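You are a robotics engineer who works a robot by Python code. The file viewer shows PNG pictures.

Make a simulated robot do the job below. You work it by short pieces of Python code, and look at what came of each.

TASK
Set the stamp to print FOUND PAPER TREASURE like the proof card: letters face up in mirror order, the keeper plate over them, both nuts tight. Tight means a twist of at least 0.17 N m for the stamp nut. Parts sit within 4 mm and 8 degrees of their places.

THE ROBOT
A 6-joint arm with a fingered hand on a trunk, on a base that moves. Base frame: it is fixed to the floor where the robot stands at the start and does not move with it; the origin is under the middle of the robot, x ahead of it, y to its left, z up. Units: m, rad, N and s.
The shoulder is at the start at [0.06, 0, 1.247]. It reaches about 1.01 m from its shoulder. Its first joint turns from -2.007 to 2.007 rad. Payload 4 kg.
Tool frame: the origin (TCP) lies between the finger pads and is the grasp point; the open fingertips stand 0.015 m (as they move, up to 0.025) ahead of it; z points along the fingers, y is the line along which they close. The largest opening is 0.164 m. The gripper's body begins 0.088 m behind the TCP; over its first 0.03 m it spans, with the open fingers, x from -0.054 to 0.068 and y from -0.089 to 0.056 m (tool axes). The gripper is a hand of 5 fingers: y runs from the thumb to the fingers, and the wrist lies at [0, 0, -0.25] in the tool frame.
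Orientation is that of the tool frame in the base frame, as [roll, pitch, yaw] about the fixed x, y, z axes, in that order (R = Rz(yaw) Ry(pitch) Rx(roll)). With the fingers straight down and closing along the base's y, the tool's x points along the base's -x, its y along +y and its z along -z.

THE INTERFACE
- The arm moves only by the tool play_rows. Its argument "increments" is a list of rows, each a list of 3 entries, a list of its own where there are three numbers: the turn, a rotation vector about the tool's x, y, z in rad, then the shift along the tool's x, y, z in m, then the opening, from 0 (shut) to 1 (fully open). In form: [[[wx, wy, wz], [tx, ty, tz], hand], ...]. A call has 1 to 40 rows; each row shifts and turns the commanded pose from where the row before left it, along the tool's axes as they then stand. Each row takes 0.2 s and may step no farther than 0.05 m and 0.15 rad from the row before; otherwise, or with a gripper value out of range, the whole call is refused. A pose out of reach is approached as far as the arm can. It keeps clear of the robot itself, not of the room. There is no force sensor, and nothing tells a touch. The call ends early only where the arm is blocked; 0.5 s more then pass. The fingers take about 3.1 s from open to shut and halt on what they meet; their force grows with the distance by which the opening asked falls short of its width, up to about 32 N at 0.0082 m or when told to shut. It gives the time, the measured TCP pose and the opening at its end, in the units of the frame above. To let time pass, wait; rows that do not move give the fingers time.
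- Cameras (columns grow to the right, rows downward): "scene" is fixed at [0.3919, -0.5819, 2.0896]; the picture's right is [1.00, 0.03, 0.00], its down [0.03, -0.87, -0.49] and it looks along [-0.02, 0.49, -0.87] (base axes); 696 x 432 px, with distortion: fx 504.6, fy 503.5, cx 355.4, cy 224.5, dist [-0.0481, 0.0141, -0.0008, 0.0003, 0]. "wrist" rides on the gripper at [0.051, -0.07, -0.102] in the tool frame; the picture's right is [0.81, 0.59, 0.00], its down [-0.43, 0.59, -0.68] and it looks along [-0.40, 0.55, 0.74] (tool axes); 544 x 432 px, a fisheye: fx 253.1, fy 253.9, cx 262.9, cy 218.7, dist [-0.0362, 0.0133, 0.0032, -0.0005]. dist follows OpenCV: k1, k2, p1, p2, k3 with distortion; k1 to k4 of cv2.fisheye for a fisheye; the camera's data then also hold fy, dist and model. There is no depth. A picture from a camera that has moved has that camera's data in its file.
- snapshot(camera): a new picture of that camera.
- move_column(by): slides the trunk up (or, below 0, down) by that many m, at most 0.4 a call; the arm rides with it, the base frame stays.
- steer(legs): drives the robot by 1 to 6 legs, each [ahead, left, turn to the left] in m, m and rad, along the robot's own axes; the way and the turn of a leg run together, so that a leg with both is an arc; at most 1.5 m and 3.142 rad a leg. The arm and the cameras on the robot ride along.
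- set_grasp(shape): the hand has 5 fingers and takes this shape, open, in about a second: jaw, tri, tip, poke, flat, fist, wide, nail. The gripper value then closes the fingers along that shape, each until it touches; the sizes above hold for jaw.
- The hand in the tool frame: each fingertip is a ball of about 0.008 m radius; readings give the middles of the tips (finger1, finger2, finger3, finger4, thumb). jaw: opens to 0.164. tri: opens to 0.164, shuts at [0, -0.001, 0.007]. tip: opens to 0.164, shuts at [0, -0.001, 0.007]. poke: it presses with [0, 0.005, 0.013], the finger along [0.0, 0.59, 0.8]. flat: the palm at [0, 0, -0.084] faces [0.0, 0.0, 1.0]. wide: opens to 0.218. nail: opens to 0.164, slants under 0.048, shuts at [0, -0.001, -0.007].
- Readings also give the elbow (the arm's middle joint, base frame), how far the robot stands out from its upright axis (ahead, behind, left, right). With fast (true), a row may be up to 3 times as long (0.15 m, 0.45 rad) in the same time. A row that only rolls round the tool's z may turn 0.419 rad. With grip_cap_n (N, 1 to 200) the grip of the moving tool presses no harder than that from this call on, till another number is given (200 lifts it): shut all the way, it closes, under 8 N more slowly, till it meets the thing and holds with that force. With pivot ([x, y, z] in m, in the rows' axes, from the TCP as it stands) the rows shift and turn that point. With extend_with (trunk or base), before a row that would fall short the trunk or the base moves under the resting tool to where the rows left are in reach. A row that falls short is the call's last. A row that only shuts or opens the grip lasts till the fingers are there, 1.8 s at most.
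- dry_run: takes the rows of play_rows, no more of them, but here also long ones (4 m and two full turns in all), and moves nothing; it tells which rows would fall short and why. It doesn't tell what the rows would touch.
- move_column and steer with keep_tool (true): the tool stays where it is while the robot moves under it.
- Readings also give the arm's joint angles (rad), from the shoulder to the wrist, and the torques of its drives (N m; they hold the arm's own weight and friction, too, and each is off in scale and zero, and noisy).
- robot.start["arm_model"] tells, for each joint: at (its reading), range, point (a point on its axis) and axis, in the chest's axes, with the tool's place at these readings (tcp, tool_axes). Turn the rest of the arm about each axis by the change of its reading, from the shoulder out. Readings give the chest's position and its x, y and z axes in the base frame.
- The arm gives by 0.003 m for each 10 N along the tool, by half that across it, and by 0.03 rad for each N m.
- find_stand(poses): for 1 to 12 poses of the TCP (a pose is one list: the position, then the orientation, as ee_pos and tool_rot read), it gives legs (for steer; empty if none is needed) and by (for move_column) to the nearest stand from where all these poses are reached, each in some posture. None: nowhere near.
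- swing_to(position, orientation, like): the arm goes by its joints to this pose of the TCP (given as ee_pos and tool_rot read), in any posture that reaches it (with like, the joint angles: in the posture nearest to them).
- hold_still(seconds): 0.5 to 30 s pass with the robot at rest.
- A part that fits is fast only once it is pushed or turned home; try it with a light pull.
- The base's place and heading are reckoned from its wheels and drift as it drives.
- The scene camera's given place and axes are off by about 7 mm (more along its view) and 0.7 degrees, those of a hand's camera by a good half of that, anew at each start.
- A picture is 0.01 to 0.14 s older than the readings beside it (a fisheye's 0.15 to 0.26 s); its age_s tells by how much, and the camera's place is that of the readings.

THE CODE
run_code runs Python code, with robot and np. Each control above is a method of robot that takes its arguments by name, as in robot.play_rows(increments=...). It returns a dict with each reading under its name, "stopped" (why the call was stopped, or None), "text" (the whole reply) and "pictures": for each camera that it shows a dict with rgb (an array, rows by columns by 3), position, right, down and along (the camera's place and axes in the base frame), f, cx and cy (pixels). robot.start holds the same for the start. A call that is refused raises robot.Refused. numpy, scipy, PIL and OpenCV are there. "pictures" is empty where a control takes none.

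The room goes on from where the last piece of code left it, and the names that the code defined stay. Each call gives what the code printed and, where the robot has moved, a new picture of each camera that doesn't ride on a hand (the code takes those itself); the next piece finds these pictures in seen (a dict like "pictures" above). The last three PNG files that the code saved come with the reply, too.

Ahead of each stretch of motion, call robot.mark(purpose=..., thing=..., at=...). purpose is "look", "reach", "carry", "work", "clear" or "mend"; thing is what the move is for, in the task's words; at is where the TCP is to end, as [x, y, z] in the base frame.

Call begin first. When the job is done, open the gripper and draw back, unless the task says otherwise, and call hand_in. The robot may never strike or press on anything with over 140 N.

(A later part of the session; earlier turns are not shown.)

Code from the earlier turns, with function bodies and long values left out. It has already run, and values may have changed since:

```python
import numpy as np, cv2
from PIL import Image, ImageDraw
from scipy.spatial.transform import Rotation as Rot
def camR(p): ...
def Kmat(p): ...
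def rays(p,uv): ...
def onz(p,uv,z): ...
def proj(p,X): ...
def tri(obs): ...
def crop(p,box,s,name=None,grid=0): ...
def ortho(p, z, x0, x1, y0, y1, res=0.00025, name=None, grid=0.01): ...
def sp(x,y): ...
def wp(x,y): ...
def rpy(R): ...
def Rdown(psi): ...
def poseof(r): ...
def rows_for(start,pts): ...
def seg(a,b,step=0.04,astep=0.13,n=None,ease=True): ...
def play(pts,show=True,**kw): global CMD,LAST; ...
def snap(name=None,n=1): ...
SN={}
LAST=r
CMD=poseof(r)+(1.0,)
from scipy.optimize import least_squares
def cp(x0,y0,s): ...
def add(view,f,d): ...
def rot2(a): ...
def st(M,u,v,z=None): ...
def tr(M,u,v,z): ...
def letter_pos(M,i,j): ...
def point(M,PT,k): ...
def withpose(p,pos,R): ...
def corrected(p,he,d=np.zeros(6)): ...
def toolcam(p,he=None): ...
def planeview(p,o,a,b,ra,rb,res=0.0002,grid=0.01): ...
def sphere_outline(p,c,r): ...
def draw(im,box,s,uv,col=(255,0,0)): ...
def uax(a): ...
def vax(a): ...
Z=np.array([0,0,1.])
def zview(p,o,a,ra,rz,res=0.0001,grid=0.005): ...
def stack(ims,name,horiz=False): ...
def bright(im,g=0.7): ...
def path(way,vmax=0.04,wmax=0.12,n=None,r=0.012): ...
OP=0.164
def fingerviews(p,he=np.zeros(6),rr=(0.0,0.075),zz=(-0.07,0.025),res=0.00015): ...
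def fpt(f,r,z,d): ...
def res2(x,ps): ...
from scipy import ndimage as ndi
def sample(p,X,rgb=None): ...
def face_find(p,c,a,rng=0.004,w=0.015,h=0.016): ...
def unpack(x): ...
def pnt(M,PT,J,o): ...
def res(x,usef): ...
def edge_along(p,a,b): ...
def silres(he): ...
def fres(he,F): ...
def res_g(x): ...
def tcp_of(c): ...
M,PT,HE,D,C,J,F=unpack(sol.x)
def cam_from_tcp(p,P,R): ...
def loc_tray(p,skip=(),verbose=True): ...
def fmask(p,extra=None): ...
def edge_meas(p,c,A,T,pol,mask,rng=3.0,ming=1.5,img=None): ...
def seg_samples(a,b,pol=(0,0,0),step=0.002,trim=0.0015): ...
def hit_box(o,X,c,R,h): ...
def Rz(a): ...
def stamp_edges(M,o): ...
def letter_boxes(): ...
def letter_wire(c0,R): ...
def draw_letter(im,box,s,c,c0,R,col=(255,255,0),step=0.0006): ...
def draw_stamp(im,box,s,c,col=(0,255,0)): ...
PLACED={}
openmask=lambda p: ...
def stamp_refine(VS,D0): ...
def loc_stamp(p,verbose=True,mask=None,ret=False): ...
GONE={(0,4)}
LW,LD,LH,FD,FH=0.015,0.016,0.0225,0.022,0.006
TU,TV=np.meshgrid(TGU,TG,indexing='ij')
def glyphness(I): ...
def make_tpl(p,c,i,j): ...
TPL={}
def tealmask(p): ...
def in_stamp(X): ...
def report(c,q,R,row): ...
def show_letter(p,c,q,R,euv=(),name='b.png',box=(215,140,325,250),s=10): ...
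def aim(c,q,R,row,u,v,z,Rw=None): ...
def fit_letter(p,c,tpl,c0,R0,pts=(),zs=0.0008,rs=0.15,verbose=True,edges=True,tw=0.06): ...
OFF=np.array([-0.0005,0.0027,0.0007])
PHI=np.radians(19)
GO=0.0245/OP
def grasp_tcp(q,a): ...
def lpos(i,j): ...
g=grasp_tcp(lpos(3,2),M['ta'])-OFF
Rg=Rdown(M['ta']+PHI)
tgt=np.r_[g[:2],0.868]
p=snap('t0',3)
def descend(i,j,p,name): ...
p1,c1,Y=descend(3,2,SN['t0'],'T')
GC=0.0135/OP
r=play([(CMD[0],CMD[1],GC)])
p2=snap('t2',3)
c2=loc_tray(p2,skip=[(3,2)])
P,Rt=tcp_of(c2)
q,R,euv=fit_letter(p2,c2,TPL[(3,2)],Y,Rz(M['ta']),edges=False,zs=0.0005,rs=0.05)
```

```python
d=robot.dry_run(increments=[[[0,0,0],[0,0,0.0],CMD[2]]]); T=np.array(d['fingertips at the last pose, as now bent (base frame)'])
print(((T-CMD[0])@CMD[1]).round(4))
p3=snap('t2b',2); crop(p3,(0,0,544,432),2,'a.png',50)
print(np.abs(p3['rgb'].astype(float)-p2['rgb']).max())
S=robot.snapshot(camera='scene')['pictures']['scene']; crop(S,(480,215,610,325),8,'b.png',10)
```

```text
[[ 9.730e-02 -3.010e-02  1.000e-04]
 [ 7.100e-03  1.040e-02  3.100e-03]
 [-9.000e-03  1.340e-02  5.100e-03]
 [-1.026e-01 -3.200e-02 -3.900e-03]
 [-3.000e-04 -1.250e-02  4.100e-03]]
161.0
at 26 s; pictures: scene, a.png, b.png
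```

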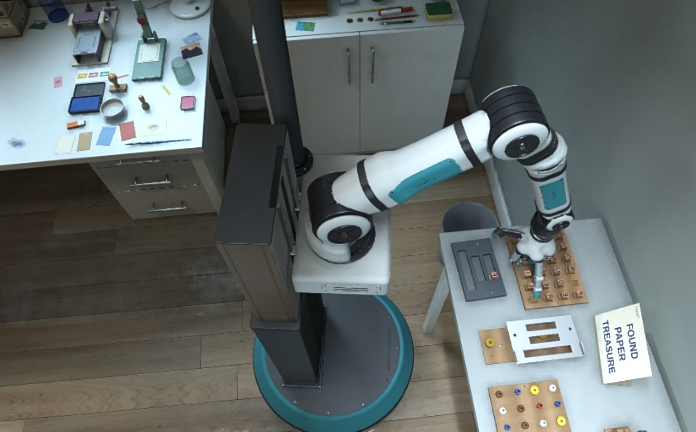

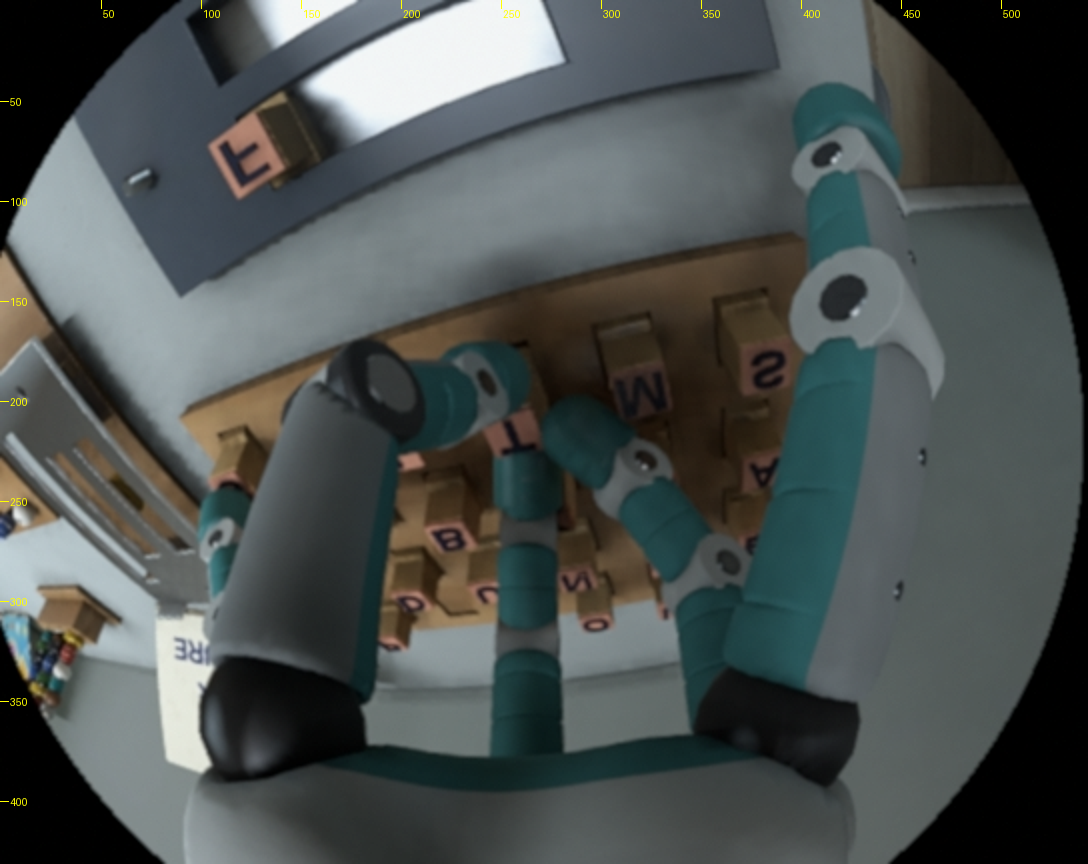

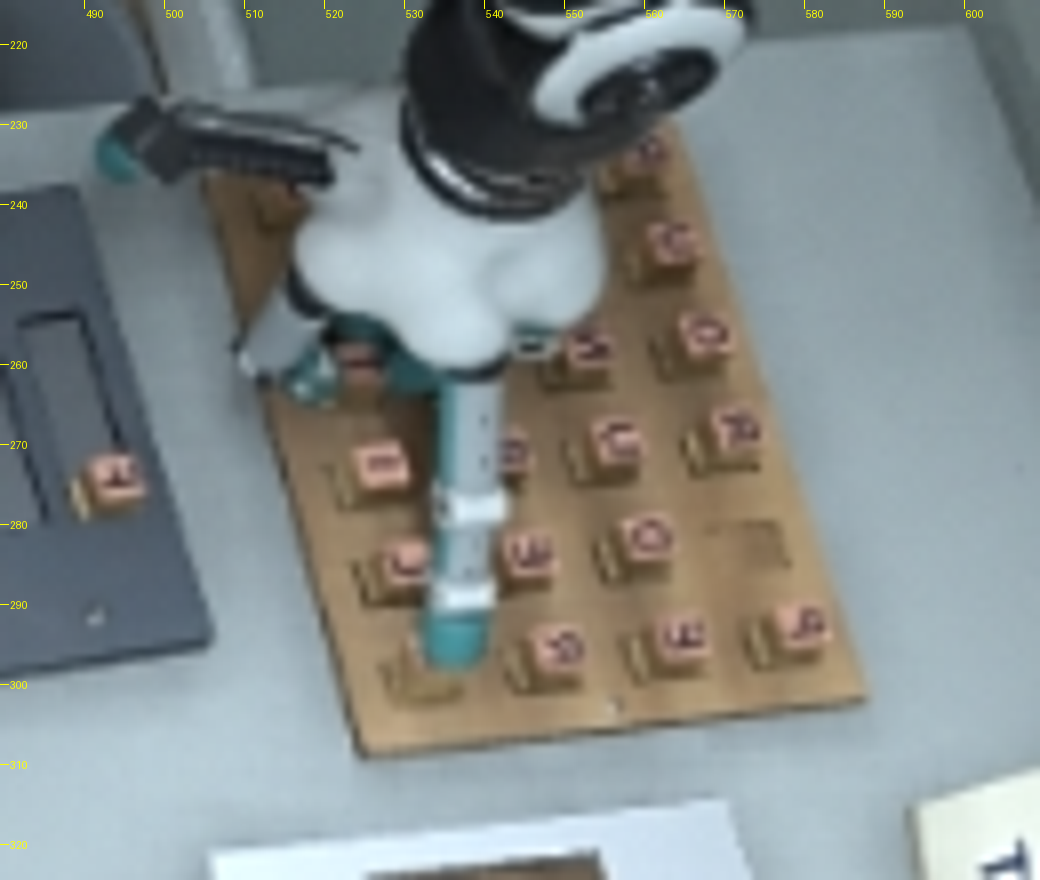

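```python
p3=snap('t2c',3); c3=loc_tray(p3,skip=[(3,2)]); P,Rt=tcp_of(c3)
for nm,cc in (('t0',loc_tray(SN['t0'],verbose=False)),('t1',c1),('t2',c3)):
    s=nm
    for ij in ((3,1),(3,0),(2,3)):
        Y_,sc,cv=face_find(cc,lpos(*ij)-[0,0,0.0007],M['ta'])
        if Y_ is not None: s+=' %s %s %.2f %.2f'%(ij,(rot2(-M['ta'])@(Y_-lpos(*ij))[:2]*1e3).round(1),sc,cv)
    print(s)
q,R,euv=fit_letter(p3,c3,TPL[(3,2)],Y,Rz(M['ta']),edges=False,zs=0.0005,rs=0.05)
print((Rt.T@(q-P)*1e3).round(1),(rot2(-M['ta'])@(q-Y)[:2]*1e3).round(1),np.degrees(Rot.from_matrix(Rz(M['ta']).T@R).as_rotvec()).round(1))
HELD=(Rt.T@(q-P),Rt.T@Rz(M['ta']))
def carry(name,row,v,zf=0.005,u=0.0,lift=0.036):
    Rp=Rz(M['sa'])@HELD[1].T; Rp=Rdown(np.arctan2(Rp[1,1],Rp[0,1]))
    tgt=st(M,(1-row)*M['sp']+u,v,M['sz']+zf+LH)-Rp@HELD[0]-OFF
    up=CMD[0]+[0,0,lift]
    robot.mark(purpose='carry',thing='letter '+name,at=list(tgt))
    g=CMD[2]; pts=path([(up,CMD[1],g),(np.r_[tgt[:2],up[2]],Rp,g),(tgt,Rp,g)],vmax=0.035,r=0.012)
    r=play(pts); print(r['fingertips']); return r
GONE.add((3,2))
r=carry('T',2,-0.0525)
p=snap('t3',3); c=loc_stamp(p); P,Rt=tcp_of(c); print('actual-cmd',((P-CMD[0])*1e3).round(1))
q,R,euv=fit_letter(p,c,TPL[(3,2)],P+Rt@HELD[0],Rt@HELD[1],zs=0.001); report(c,q,R,2); show_letter(p,c,q,R,euv); crop(p,(0,0,544,432),2,'a.png',50)
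```

```text
tray fix 2 [-1.1 -0.6  0.1 -0.   0.  -0.1] rms 0.1
t0 (3, 1) [-0.   0.4] 0.48 0.00 (3, 0) [0.6 0. ] 0.69 0.00 (2, 3) [-0.5  0.4] 0.57 0.00
t1 (3, 1) [-1.   1.2] 0.51 0.03 (3, 0) [ 0.1 -0.2] 0.75 0.00 (2, 3) [-0.2  0.2] 0.51 0.00
t2 (3, 1) [-1.   0.9] 0.44 0.02 (3, 0) [ 0.  -0.1] 0.74 0.00 (2, 3) [0.  0.1] 0.46 0.00
letter fit: edges 0 tex rms 0.065 cover 0.93
[-6.6  2.2  5.9] [ 2.9 -0.7] [ 0.4  0.3 -0.7]
t 29.0 pos [ 0.6713 -0.053   0.8439] err mm [0.2 2.2 0.9] rot err [-0.0031  0.0035  0.0017] open 0.0167
[[0.0939, -0.0294, 0.0039], [0.0064, 0.0109, 0.0032], [-0.0093, 0.0115, 0.0059], [-0.0891, -0.0289, 0.0062], [0.0003, -0.014, 0.0043]]
stamp fix 100 [-0.2 -0.   0.5  0.1 -0.1 -0. ] med px 0.3
actual-cmd [-0.5  3.9  0.5]
letter fit: edges 20 tex rms 0.078 cover 0.89
top in tool [-7.   1.6  5.9] | tilt about u,v, yaw (deg) [ 2.6 -0.4 -2.3] | foot u,v,z [ -0.09 -50.89   4.83]
at 29 s; pictures: scene, b.png, a.png
```

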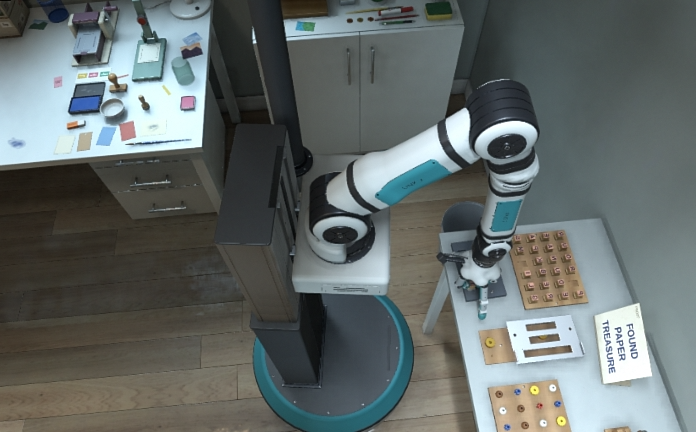

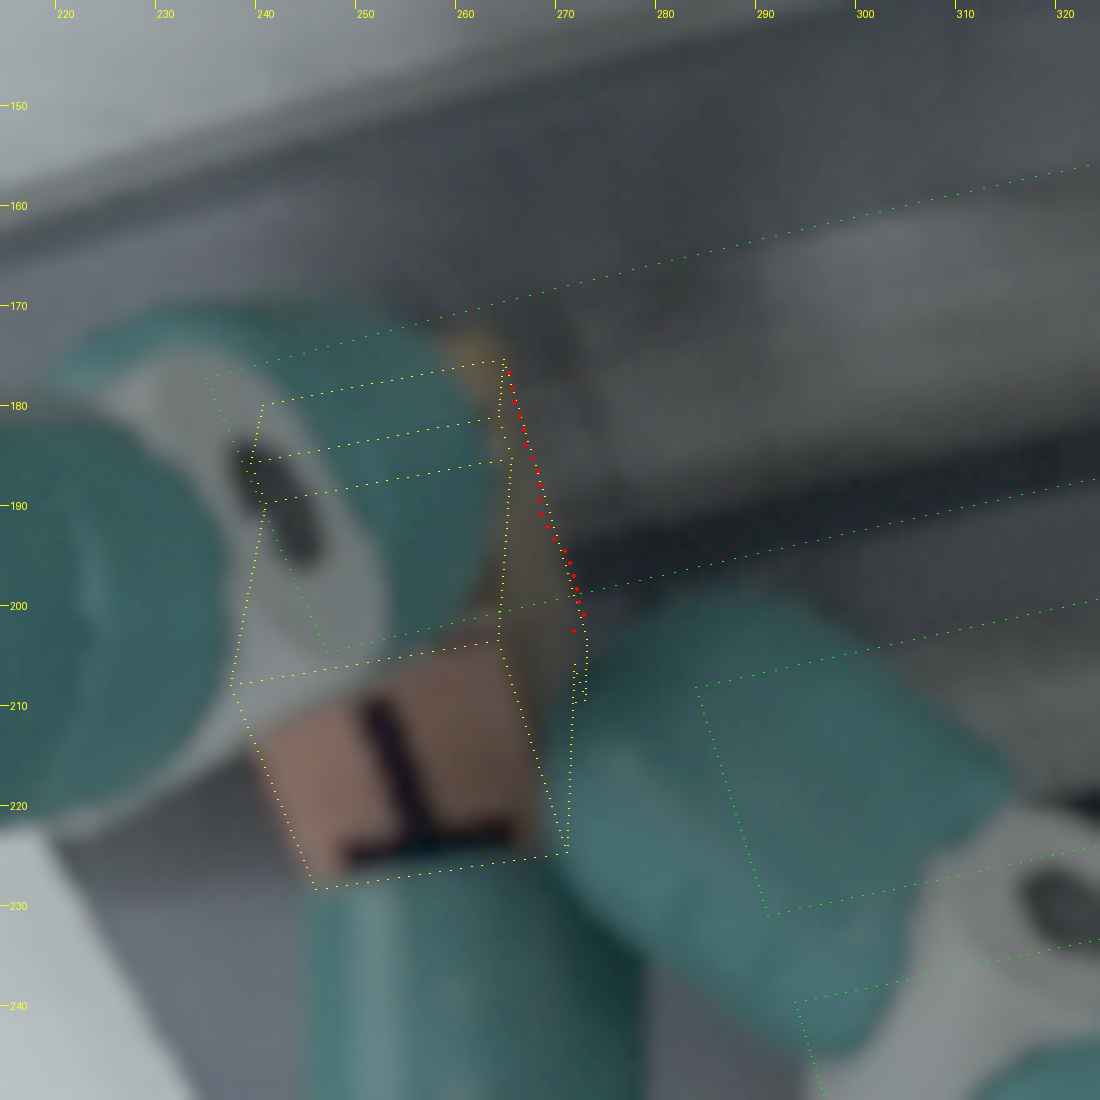

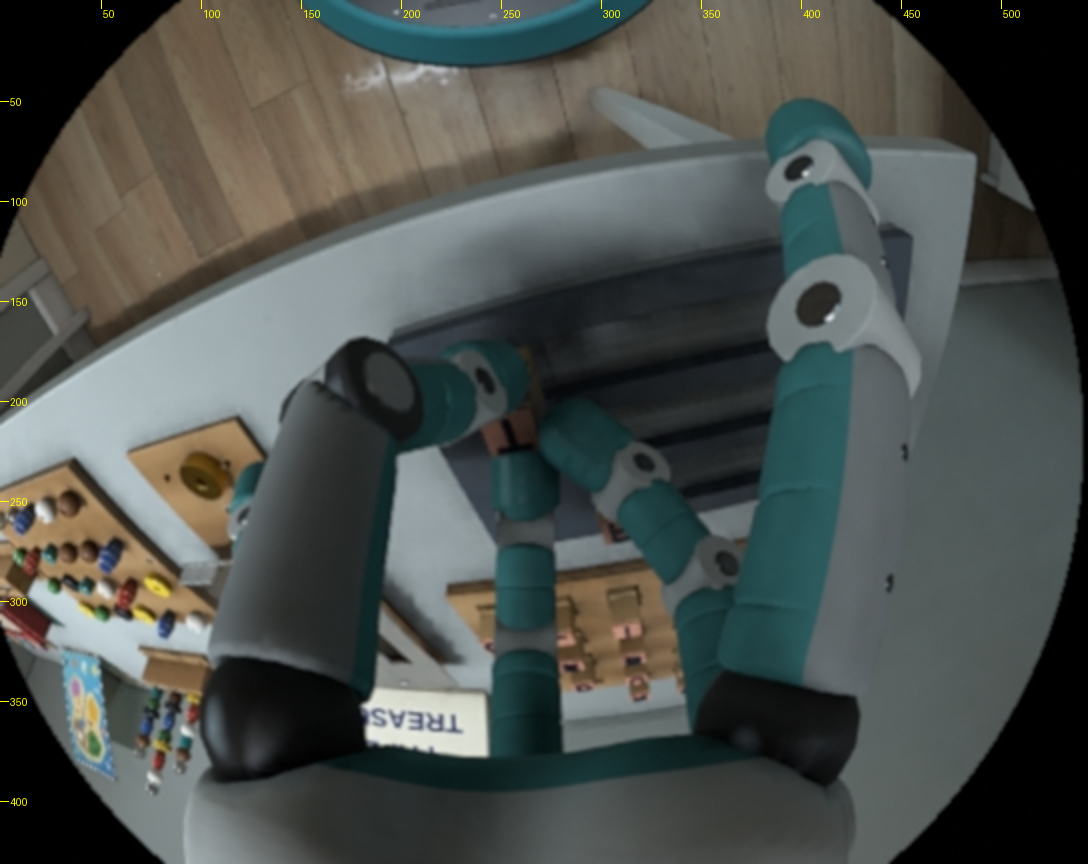

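```python
def fit_letter(p,c,tpl,c0,R0,pts=(),zs=0.0002,rs=0.1,verbose=True,edges=True,tw=0.05):
    a=p['rgb'].astype(np.float32); red=a[...,0]; yel=((a[...,0]-a[...,2])/(a[...,0]+a[...,2]+40)*150).astype(np.float32); teal=tealmask(p)
    G=np.c_[TU.ravel(),TV.ravel(),np.zeros(TU.size)]; Tg=glyphness(tpl).ravel(); B=np.c_[np.ones(len(G)),G[:,0]/0.007,G[:,1]/0.007,(G[:,0]/0.007)**2,(G[:,1]/0.007)**2,G[:,0]*G[:,1]/4.9e-5]
    uv=proj(c,c0+G@R0.T).round().astype(int); g0=np.percentile(a[uv[:,1],uv[:,0],1],60)
    grey=(a[...,0]<1.1*a[...,1])&(a[...,1]>0.75*g0); tm=ndi.binary_dilation(teal|grey,iterations=2)
    tok=~ndi.binary_dilation(((tpl[...,0]<1.1*tpl[...,1])&(tpl[...,1]>0.75*np.median(tpl[...,1])))|(tpl[...,1]>1.22*tpl[...,0]+1),iterations=3).ravel()
    pose=lambda x:(c0+x[:3],Rot.from_rotvec(x[3:]).as_matrix()@R0)
    x=np.zeros(6); Y3=np.repeat(yel[...,None],3,-1)
    for it,(sig,rng) in enumerate(((1.5,4),(0.7,6),(0.01,3),(0.01,1.5))):
        q,R=pose(x); uv=proj(c,q+G@R.T); ok=~tm[uv[:,1].round().astype(int),uv[:,0].round().astype(int)]&tok
        img=ndi.gaussian_filter(red,sig); Tb=ndi.gaussian_filter(Tg.reshape(TU.shape),sig*1.8,mode='nearest').ravel()
        EP=np.zeros((0,3)); euv=np.zeros((0,2)); en=np.zeros((0,2)); ew=np.zeros(0)
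        if edges and it>0:
            for (A,Tn,PL),rg,wt in ((seg_samples((-FD/2,LW/2,-LH),(FD/2,LW/2,-LH),(0,-1,0),0.001,0.001),min(rng,3),0.7),(seg_samples((-FD/2,LW/2,-LH),(-FD/2,LW/2-0.004,-LH),(1,0,0),0.0004,0.0009),rng,1.6)):
                i,u_,n_,g=edge_meas(p,c,q+A@R.T,Tn@R.T,PL@R.T,teal&False,rg,2.5,img=Y3)
                k=~teal[u_[:,1].round().astype(int),u_[:,0].round().astype(int)] if len(i) else np.zeros(0,bool)
                EP=np.r_[EP,A[i][k]]; euv=np.r_[euv,u_[k]]; en=np.r_[en,n_[k]]; ew=np.r_[ew,wt*np.minimum(g[k]/6,1)]
        def f(x):
            q,R=pose(x); uv=proj(c,q+G[ok]@R.T); I=ndi.map_coordinates(img,[uv[:,1],uv[:,0]],order=1); I=I/I.mean()
            Mx=np.c_[B[ok]*Tb[ok,None],np.ones(ok.sum())]; e=I-Mx@np.linalg.lstsq(Mx,I,rcond=None)[0]
            r=[e/0.05*tw,[x[2]/zs],x[:2]/0.01,x[3:]/rs]
            if len(EP): z=((proj(c,q+EP@R.T)-euv)*en).sum(1)*ew/0.9; r.append(z/(1+z*z)**0.25)
            for X,u in pts: r.append((proj(c,q+R@np.array(X))[0]-u)/0.3)
            return np.concatenate(r)
        s=least_squares(f,x,x_scale=[1e-3]*3+[0.05]*3,jac=lambda x:np.array([(f(x+h)-f(x-h))/(2*h.sum()) for h in np.diag([3e-5]*3+[2e-3]*3)]).T); x=s.x
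    q,R=pose(x)
    if verbose: print('letter fit: edges',len(EP),'near',int((EP[:,1]<LW/2-1e-5).sum()),'tex rms',(s.fun[:ok.sum()].std()*0.05/tw).round(3),'cover',ok.mean().round(2))
    return q,R,euv
q,R,euv=fit_letter(p,c,TPL[(3,2)],P+Rt@np.array([-0.0064,0.0012,0.0050]),Rt@HELD[1]); report(c,q,R,2); show_letter(p,c,q,R,euv)
c_,A,uv,n,w=loc_stamp(p,ret=True)
box=(190,100,430,290); im=bright(crop(p,box,5),0.55); draw_stamp(im,box,5,c); d=ImageDraw.Draw(im)
for u,v in uv: x=(u-box[0]+.5)*5; y=(v-box[1]+.5)*5; d.ellipse([x-1,y-1,x+1,y+1],fill=(255,0,0))
im.save('a.png')
```

```text
letter fit: edges 25 near 5 tex rms 0.092 cover 0.8
top in tool [-6.3  0.7  4.9] | tilt about u,v, yaw (deg) [ 2.2  6.5 -2.4] | foot u,v,z [ -3.9  -50.62   5.93]
stamp fix 100 [-0.2 -0.   0.5  0.1 -0.1 -0. ] med px 0.3
at 29 s; pictures: b.png, a.png
```

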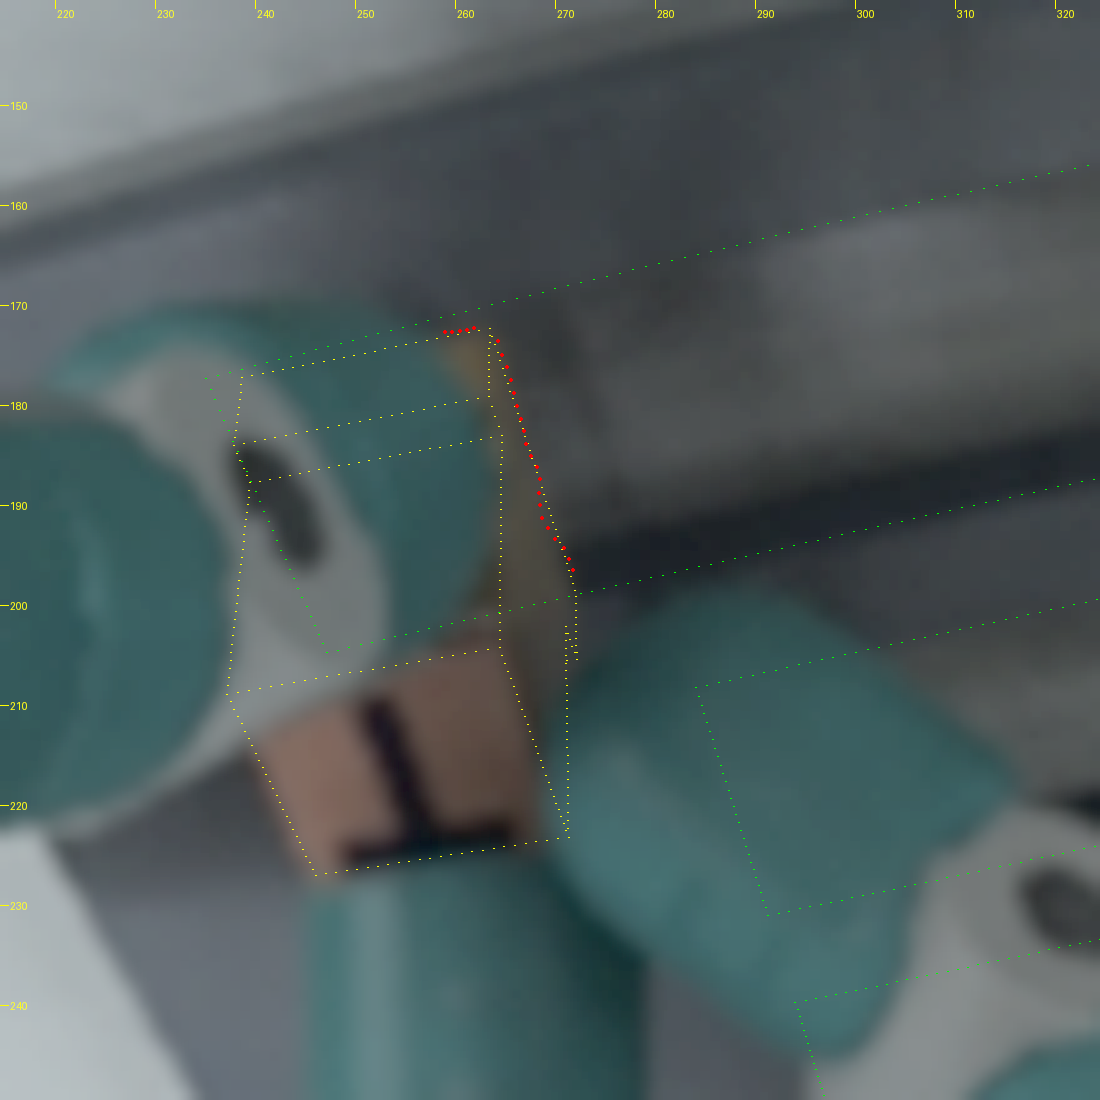

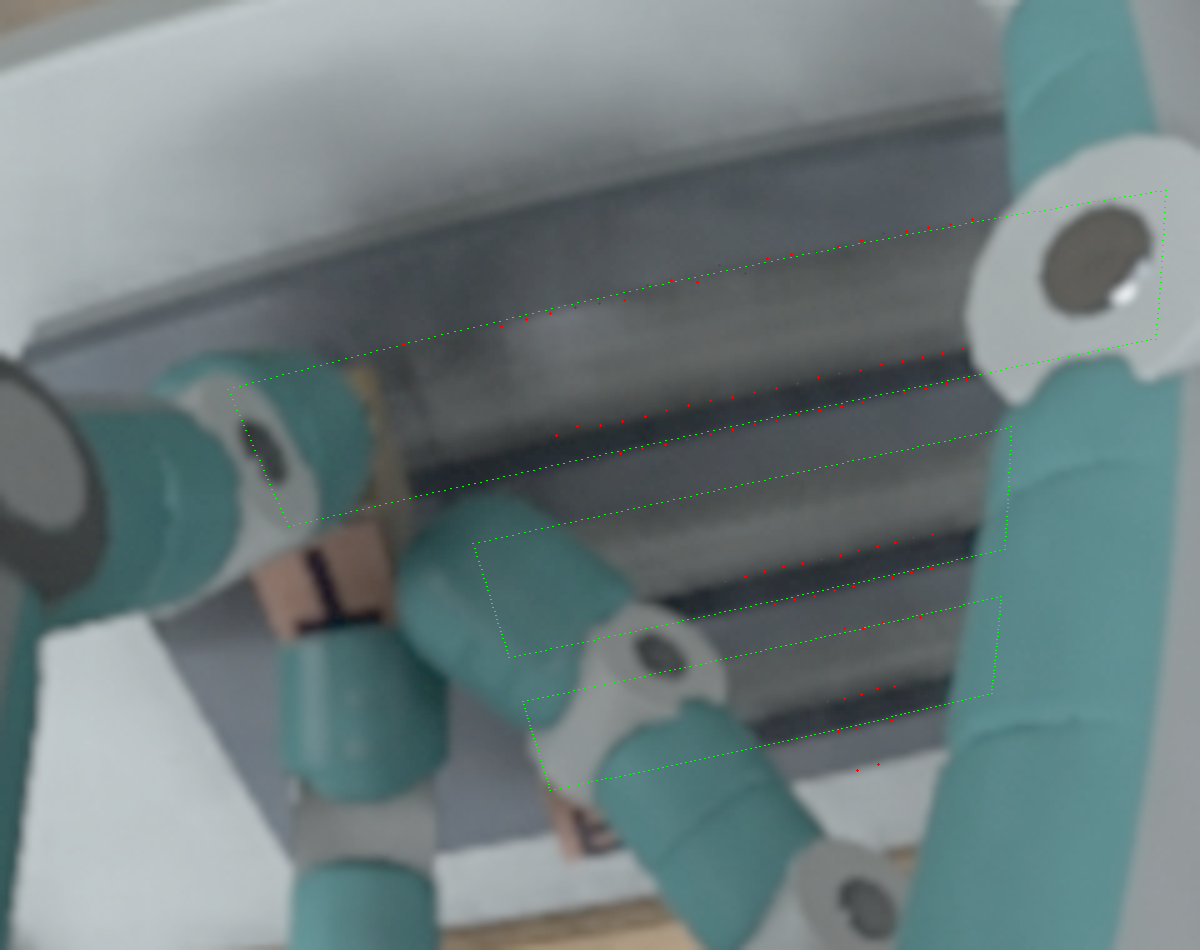

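```python
POLY=[[(98,432),(100,325),(118,250),(138,195),(162,165),(200,165),(225,163),(250,162),(266,175),(268,200),(242,226),(204,233),(191,345),(187,432)],
[(235,165),(269,165),(279,200),(280,235),(235,235)],[(241,222),(284,222),(284,432),(241,432)],
[(266,195),(300,192),(340,220),(352,250),(378,275),(390,432),(333,432),(333,300),(293,258),(266,228)],
[(380,45),(420,18),(480,18),(490,70),(470,110),(486,180),(470,230),(445,350),(440,432),(345,432),(358,290),(380,180),(378,140),(383,100),(376,90)],[(88,222),(135,222),(120,330),(88,330)],[(100,362),(440,362),(440,432),(100,432)]]
_fm=fmask
def fmask(p,extra=None):
    a=p['rgb'].astype(float); teal=(a[...,1]>a[...,0]*1.25+3)&(a[...,1]>a[...,2]*0.93)
    m=ndi.binary_dilation(ndi.binary_opening(teal,iterations=2),iterations=4).astype(np.uint8)
    for poly in (extra if extra is not None else POLY): cv2.fillPoly(m,[np.array(poly,np.int32)],1)
    vv,uu=np.mgrid[:432,:544]; m[np.hypot(uu-p['cx'],vv-p['cy'])>268]=1; m[:4]=1; m[-4:]=1; m[:,:4]=1
    return m>0
c,A,uv,n,w=loc_stamp(p,ret=True)
box=(170,100,470,290); im=bright(crop(p,box,4),0.55); draw_stamp(im,box,4,c); d=ImageDraw.Draw(im)
for u,v in uv: x=(u-box[0]+.5)*4; y=(v-box[1]+.5)*4; d.ellipse([x-1,y-1,x+1,y+1],fill=(255,0,0))
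im.save('a.png')
obs=[]
for k in ('f6','t0','t2c'):
    cc=loc_stamp(SN[k]); q0=st(M,M['sp'],-0.0313,M['sz']+0.017)
    q_,R_,_=fit_letter(SN[k],cc,TPL[(0,4)],q0,Rz(M['sa']),edges=False,zs=0.00002,rs=0.002,tw=0.1); print(k,(in_stamp(q_)*1e3).round(2)); obs.append((cc,proj(cc,q_)[0]))
    if k!='f6': ct=loc_tray(SN[k],skip=[(3,2)],verbose=False); print(' stamp vs tray fix',((cc['position']-ct['position'])*1e3).round(1))
X,e=tri(obs); print((in_stamp(X)*1e3).round(2),np.round(e,5))
```

```text
stamp fix 106 [ 0.  -1.2  0.4  0.1 -0.1 -0.1] med px 0.32
stamp fix 274 [ 1.1 -0.1  0.1  0.1 -0.3 -0.1] med px 0.18
letter fit: edges 0 near 0 tex rms 0.058 cover 0.9
f6 [ 34.04 -31.46  17.  ]
stamp fix 105 [-0.3 -2.6 -0.4  0.   0.   0.1] med px 0.61
letter fit: edges 0 near 0 tex rms 0.078 cover 1.0
t0 [ 32.28 -31.72  17.  ]
 stamp vs tray fix [-0.1 -1.2 -1. ]
stamp fix 97 [-0.9 -0.3 -1.2 -0.   0.   0. ] med px 0.97
letter fit: edges 0 near 0 tex rms 0.095 cover 1.0
t2c [ 32.73 -31.54  17.  ]
 stamp vs tray fix [ 0.2  0.3 -1.3]
[ 32.63 -31.    18.31] [9.0e-05 2.9e-04 3.1e-04]
at 29 s; pictures: a.png
```

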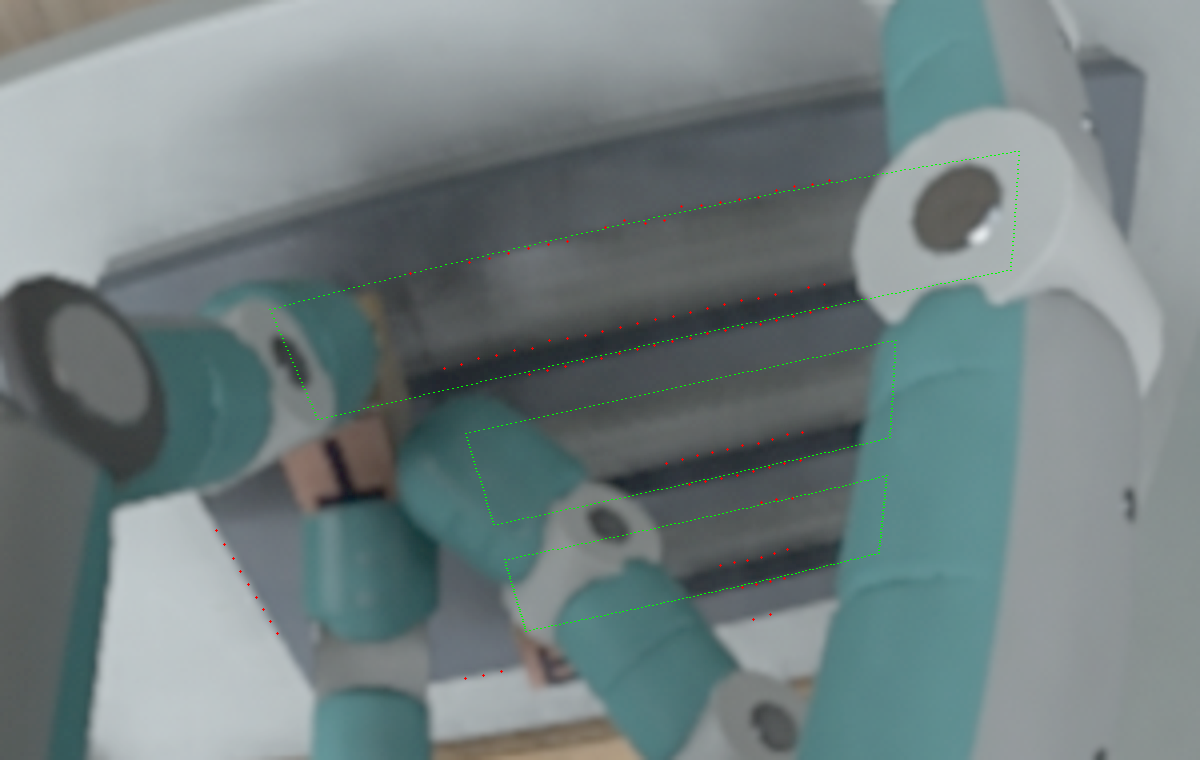

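```python
LH=0.0238; FH=0.0063
q,R,euv=fit_letter(p,c,TPL[(3,2)],P+Rt@np.array([-0.0064,0.0012,0.0050]),Rt@HELD[1]); ft,w=report(c,q,R,2)
def insert(name,c,q,R,row,v0,v1,zend=-0.0026,u=0.0,fix=(0,0,1),du=0.0):
    global HELD
    w=Rot.from_matrix(Rz(M['sa']).T@R).as_rotvec(); Rw=Rz(M['sa'])@Rot.from_rotvec(w*(1-np.array(fix))).as_matrix()
    ft=in_stamp(q-R[:,2]*LH); z0=ft[2]
    W=[aim(c,q,R,row,u+du,v0,min(z0-0.001,0.003),Rw),aim(c,q,R,row,u+du,v0,0.001,Rw),aim(c,q,R,row,u,v0,-0.0012,Rw),aim(c,q,R,row,u,v1,zend,Rw)]
    robot.mark(purpose='carry',thing='letter '+name,at=list(W[-1][0]))
    Po,Ro=tcp_of(c); HELD=(Ro.T@(q-Po),Ro.T@R); g=CMD[2]
    pts=[a+(g,) for a in W]
    if np.linalg.norm(W[0][0]-CMD[0])>0.004: pts=[seg(CMD,pts[0],n=2)[0]]+pts
    r=play(pts); return r
def look_in(ij,row,name='b.png',**kw):
    p=snap(None,3); c=loc_stamp(p); P,Rt=tcp_of(c); print('actual-cmd',((P-CMD[0])*1e3).round(1))
    q,R=P+Rt@HELD[0],Rt@HELD[1]; print('if rigid: ',end=''); report(c,q,R,row)
    q,R,euv=fit_letter(p,c,TPL[ij],q,R,**kw); print('seen:     ',end=''); report(c,q,R,row); show_letter(p,c,q,R,euv,name)
    return p,c,q,R
r=insert('T',c,q,R,2,-0.0528,-0.0540,u=0.0002,du=-0.0003)
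p,c,q,R=look_in((3,2),2,edges=False,rs=0.02)
```

```text
letter fit: edges 25 near 5 tex rms 0.058 cover 0.76
top in tool [-6.4  0.9  4.9] | tilt about u,v, yaw (deg) [ 1.7  4.4 -2.8] | foot u,v,z [ -2.93 -52.09   4.49]
t 30.1 pos [ 0.6764 -0.0545  0.8368] err mm [2.1 2.1 0.9] rot err [0.0005 0.     0.0047] open 0.0166
stamp fix 100 [-1.4 -0.7  0.4  0.1 -0.1 -0.2] med px 0.38
actual-cmd [0.7 3.3 0.7]
if rigid: top in tool [-6.4  0.9  4.9] | tilt about u,v, yaw (deg) [1.8 4.3 0. ] | foot u,v,z [  1.29 -53.4   -2.3 ]
letter fit: edges 0 near 0 tex rms 0.063 cover 0.76
seen:     top in tool [-6.1  0.9  4.9] | tilt about u,v, yaw (deg) [ 1.7  4.2 -0.1] | foot u,v,z [  1.29 -53.22  -2.31]
at 30 s; pictures: scene, b.png
```

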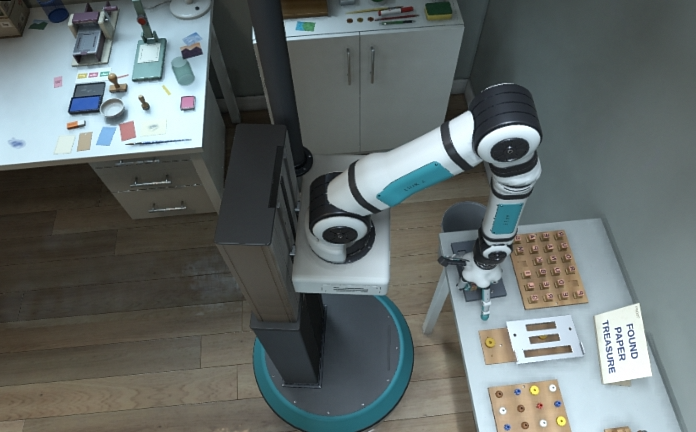

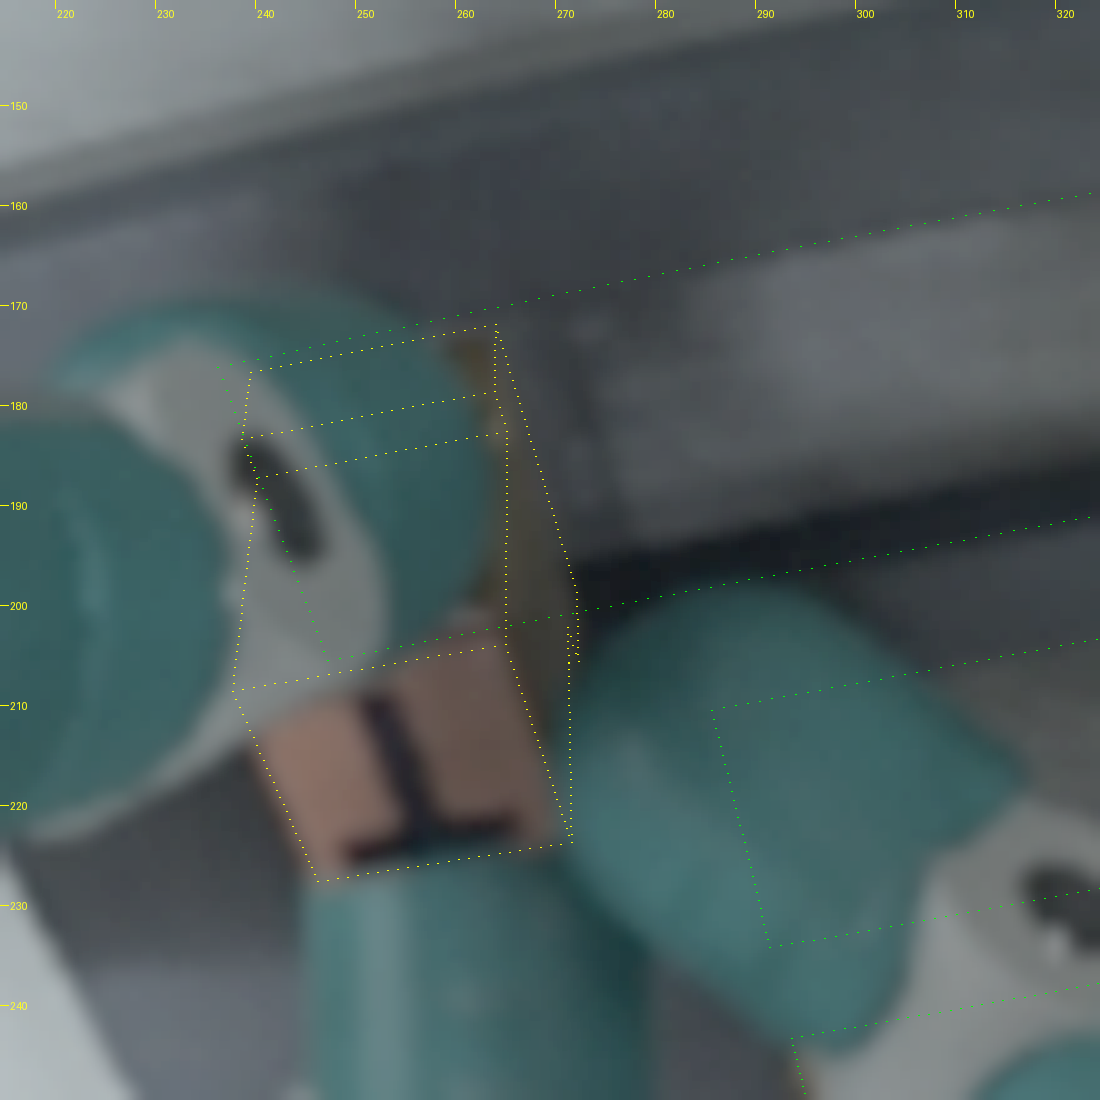

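```python
GO=0.027/OP
def settle_release(name,c,q,R,row,u,v,z):
    t=aim(c,q,R,row,u,v,z,R); g=CMD[2]
    robot.mark(purpose='carry',thing='letter '+name,at=list(t[0]))
    return play([t+(g,),t+(g,),t+(GO,)])
r=settle_release('T',c,q,R,2,0.0003,-0.0545,-0.0046); print(r['fingertips'])
p=snap('t6',3); c=loc_stamp(p)
q,R,euv=fit_letter(p,c,TPL[(3,2)],st(M,-M['sp'],-0.0543,M['sz']+LH-M['sd']),Rz(M['sa']),edges=False,rs=0.01); report(c,q,R,2); show_letter(p,c,q,R,euv)
```

```text
t 32.0 pos [ 0.676  -0.0559  0.8343] err mm [2.5 2.2 0.7] rot err [ 0.0011 -0.0008  0.0047] open 0.0259
[[0.1103, -0.0363, -0.0087], [0.0121, 0.0169, 0.0061], [-0.0124, 0.0174, 0.0075], [-0.1071, -0.036, -0.0074], [0.0, -0.0205, 0.0071]]
stamp fix 94 [-0.7 -0.8  0.1  0.1 -0.  -0.1] med px 0.35
letter fit: edges 0 near 0 tex rms 0.065 cover 0.97
top in tool [-2.9 -1.   5.6] | tilt about u,v, yaw (deg) [-0.   0.1  0.3] | foot u,v,z [ -0.96 -53.5   -5.56]
at 32 s; pictures: scene, b.png
```

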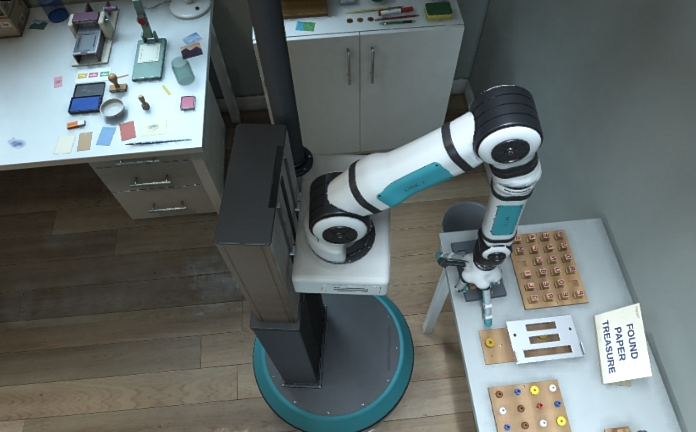

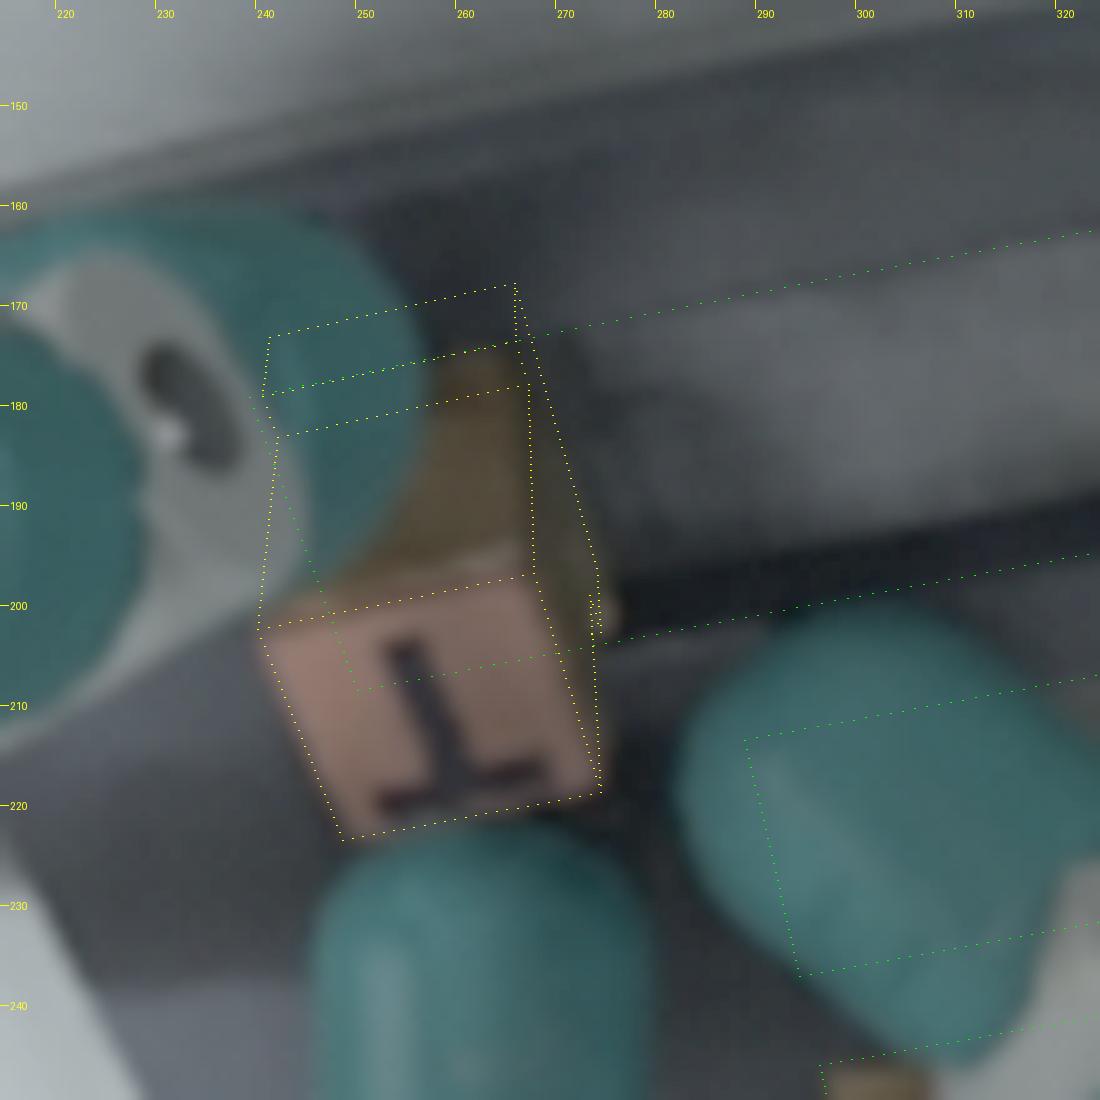

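```python
src6='''
import time
PP=np.array([-0.0049,-0.0016,0.006]); HH=0.003; GO=0.0235/OP; GC=0.0137/OP
def snap2(name=None):
    time.sleep(0.5); return snap(name,3)
def Rgrasp(a,roll): return Rot.from_rotvec(-np.radians(roll)*uax(a)).as_matrix()@Rdown(a+PHI)
def grasp_pose(q,roll,du=0.001,dv=0.0):
    a=M['ta']; R=Rgrasp(a,roll); return q-HH*Z-du*uax(a)-dv*vax(a)-R@PP,R
def capsules(P,R,r,hold=False):
    out={}
    for f,t in (('t',32),('f2',48),('f3',48)):
        t=np.radians(t); a=fpt(f,r,0.0062,0); b=fpt(f,r+0.022*np.sin(t),0.0062-0.022*np.cos(t),0); out[f]=(P+R@a,P+R@b)
    for f in ('f1','f4'):
        a,b=(fpt(f,0.094,0.0055,0),fpt(f,0.090,-0.016,0)) if hold else (fpt(f,0.118,-0.0105,0),fpt(f,0.105,-0.028,0)); out[f]=(P+R@a,P+R@b)
    return out
def clearance(P,R,r,tops,hold=False):
    res=[]
    for f,(a,b) in capsules(P,R,r,hold).items():
        X=a+(b-a)*np.linspace(0,1,23)[:,None]
        for nm,(q,ang) in tops.items():
            L=(X-(q-Z*LH/2))@Rz(ang); d=np.linalg.norm(np.maximum(np.abs(L)-[LD/2,LW/2,LH/2],0),axis=1).min()-0.008
            if d<0.003: res.append((f,nm,round(float(d)*1e3,1)))
    return res
def tray_tops(): return {(i,j):(lpos(i,j),M['ta']) for i in range(4) for j in range(6) if (i,j) not in GONE}
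def stamp_tops(): return {k:(st(M,(1-k[0])*M['sp'],v,M['sz']+LH-M['sd']),M['sa']) for k,v in PLACED.items()}
def go_letter(ij,name,roll,dv,rise=0.020):
    global CUR
    CUR=dict(ij=ij,name=name,roll=roll,dv=dv)
    P,R=grasp_pose(lpos(*ij),roll,dv=dv); print('clearance',clearance(P,R,0.0197,tray_tops()))
    zh=M['lz']+0.0225+(0.003 if roll else 0); tgt=np.r_[P[:2],zh]-OFFT
    robot.mark(purpose='reach',thing='letter '+name,at=list(P))
    up=np.r_[CMD[0][:2],max(CMD[0][2]+rise,zh+0.006)]
    play(path([(up,CMD[1],GO),(np.r_[tgt[:2],up[2]],R,GO),(tgt,R,GO)],vmax=0.04,r=0.009))
def down_to():
    ij=CUR['ij']; p=snap2(); c=loc_tray(p); P,Rt=tcp_of(c); q=lpos(*ij)
    want,R=grasp_pose(q,CUR['roll'],dv=CUR['dv']); tgt=CMD[0]+want-P; print('actual-cmd',((P-CMD[0])*1e3).round(1),'move',((want-P)*1e3).round(1))
    CUR['hover']=(p,c)
    mid=np.r_[tgt[:2],CMD[0][2]-0.004]
    play(path([(mid,CMD[1],GO),(tgt,CMD[1],GO)],vmax=0.010,r=0.003))
    p=snap2(); c=loc_tray(p,skip=[ij]); P,Rt=tcp_of(c)
    I,Y,sc,cv=make_tpl(p,c,*ij); TPL[ij]=I; e=Y-(P+Rt@PP); e=np.r_[rot2(-M['ta'])@e[:2],e[2]]
    print('letter from pinch u,v,z',(e*1e3).round(1),round(sc,2),round(cv,2))
    CUR.update(p=p,c=c,Y=Y,e=e); return bright(crop(p,(205,150,335,260),5,None,10))
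def pick_carry(row,v,zf=0.005):
    global HELD
    e=CUR['e']; c=CUR['c']; P,Rt=tcp_of(c); a=M['ta']
    sh=np.clip(e[0]-0.003,-0.0025,0.001)*uax(a)+np.clip(e[1]+0.0003,-0.002,0.003)*vax(a)
    robot.mark(purpose='reach',thing='letter '+CUR['name'],at=list(CMD[0]+sh))
    HELD=(Rt.T@(CUR['Y']-P-sh),Rt.T@Rz(a)); CUR.update(row=row,v=v)
    g0=CMD[2]; play([(CMD[0]+sh,CMD[1],GC+0.02),(CMD[0]+sh,CMD[1],GC)],show=False) if False else None
    r=play([(CMD[0]+sh,CMD[1],GC),(CMD[0]+sh,CMD[1],GC),(CMD[0]+sh,CMD[1],GC)],show=False); print('grip',r['t'],r['opening'],r['fingertips'])
    GONE.add(CUR['ij'])
    Rp=Rz(M['sa'])@HELD[1].T@(Rt.T@CMD[1]); tgt=st(M,(1-row)*M['sp'],v,M['sz']+zf+LH)-Rp@HELD[0]-OFFS
    up=CMD[0]+[0,0,0.036]; over=np.r_[tgt[:2],up[2]]
    robot.mark(purpose='carry',thing='letter '+CUR['name'],at=list(tgt))
    r=play(path([(up,CMD[1],GC),(over,Rp,GC),(np.r_[tgt[:2],up[2]-0.006],Rp,GC)] if False else [(up,CMD[1],GC),(over,Rp,GC),(tgt,Rp,GC)],vmax=0.035,r=0.008)); print(r['fingertips'])
'''
open('h6.py','w').write(src6); exec(src6)
OFFT=np.array([0.0003,0.002,0.0007]); OFFS=np.array([0.0,0.003,0.0006])
PLACED[(2,0)]=-0.0537
for dv in (0,0.002,0.003): 
    P_,R_=grasp_pose(lpos(2,5),0,dv=dv); print(dv,clearance(P_,R_,0.0197,tray_tops()))
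go_letter((2,5),'R',0,0.0028)
down_to().save('a.png')
```

```text
0 [('t', (3, 5), 2.5), ('f2', (2, 4), -2.7), ('f3', (1, 5), 0.7), ('f3', (2, 5), 1.8)]
0.002 [('t', (3, 5), 2.5), ('f2', (2, 4), -1.4), ('f3', (1, 5), 0.7), ('f3', (2, 5), 1.8)]
0.003 [('t', (3, 5), 2.5), ('f2', (2, 4), -0.8), ('f3', (1, 5), 0.7), ('f3', (2, 5), 1.8)]
clearance [('t', (3, 5), 2.5), ('f2', (2, 4), -0.9), ('f3', (1, 5), 0.7), ('f3', (2, 5), 1.8)]
t 34.2 pos [ 0.8797 -0.0817  0.8515] err mm [1.1 0.7 1.4] rot err [ 0.0016 -0.0032  0.0034] open 0.0227
tray fix 9 [ 0.1 -1.1  1.   0.3 -0.1 -0.4] rms 0.23
actual-cmd [0.4 1.1 2.8] move [ -0.1   0.9 -21.6]
t 35.4 pos [ 0.8796 -0.0808  0.8307] err mm [1.1 0.7 2.2] rot err [ 0.0008 -0.0059  0.0034] open 0.023
tray fix 8 [ 0.2  0.5  0.1  0.4  0.  -0.2] rms 0.46
letter from pinch u,v,z [1.8 2.8 2.6] 0.79 0.01
at 35 s; pictures: scene, a.png
```

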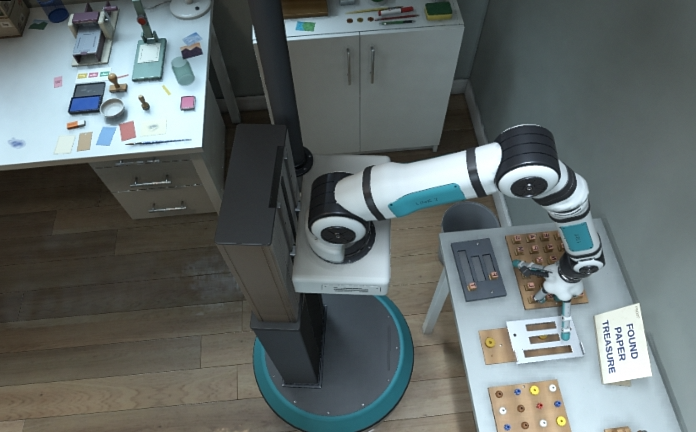

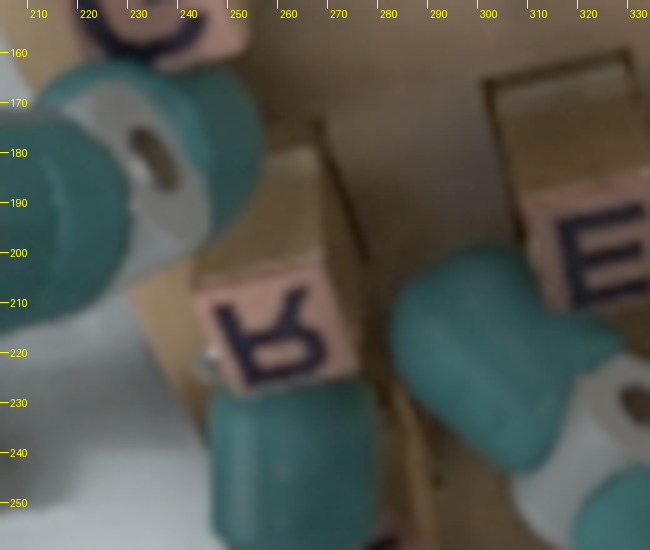

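```python
def hover_fit(name='b.png'):
    global HELD
    p=snap2(); c=loc_stamp(p); P,Rt=tcp_of(c); print('actual-cmd',((P-CMD[0])*1e3).round(1))
    print('expected top in tool',(HELD[0]*1e3).round(1))
    q,R,euv=fit_letter(p,c,TPL[CUR['ij']],P+Rt@HELD[0],Rt@HELD[1]); report(c,q,R,CUR['row']); show_letter(p,c,q,R,euv,name)
    return p,c,q,R
pick_carry(2,-0.0537+0.015+0.003)
p,c,q,R=hover_fit()
```

```text
grip 36.5 0.0191 [[0.1037, -0.0326, -0.0019], [0.0077, 0.0073, 0.0033], [-0.009, 0.0129, 0.0053], [-0.102, -0.0322, -0.0018], [0.0004, -0.012, 0.0037]]
t 39.2 pos [ 0.6701 -0.0385  0.8457] err mm [1.5 0.4 3.8] rot err [-0.0029 -0.001  -0.0023] open 0.0194
[[0.0885, -0.0284, 0.0052], [0.0075, 0.009, 0.0032], [-0.0066, 0.0112, 0.0031], [-0.0937, -0.0305, 0.0026], [0.0001, -0.0125, 0.0037]]
stamp fix 125 [-0.8 -0.2 -0.9 -0.   0.   0. ] med px 0.27
actual-cmd [-0.1  2.8  2.6]
expected top in tool [-6.1  1.2  3.4]
letter fit: edges 0 near 0 tex rms 0.313 cover 0.82
top in tool [-4.6  2.3  3.4] | tilt about u,v, yaw (deg) [10.3 -1.4  4.2] | foot u,v,z [  0.88 -29.77   7.47]
at 39 s; pictures: scene, b.png
```

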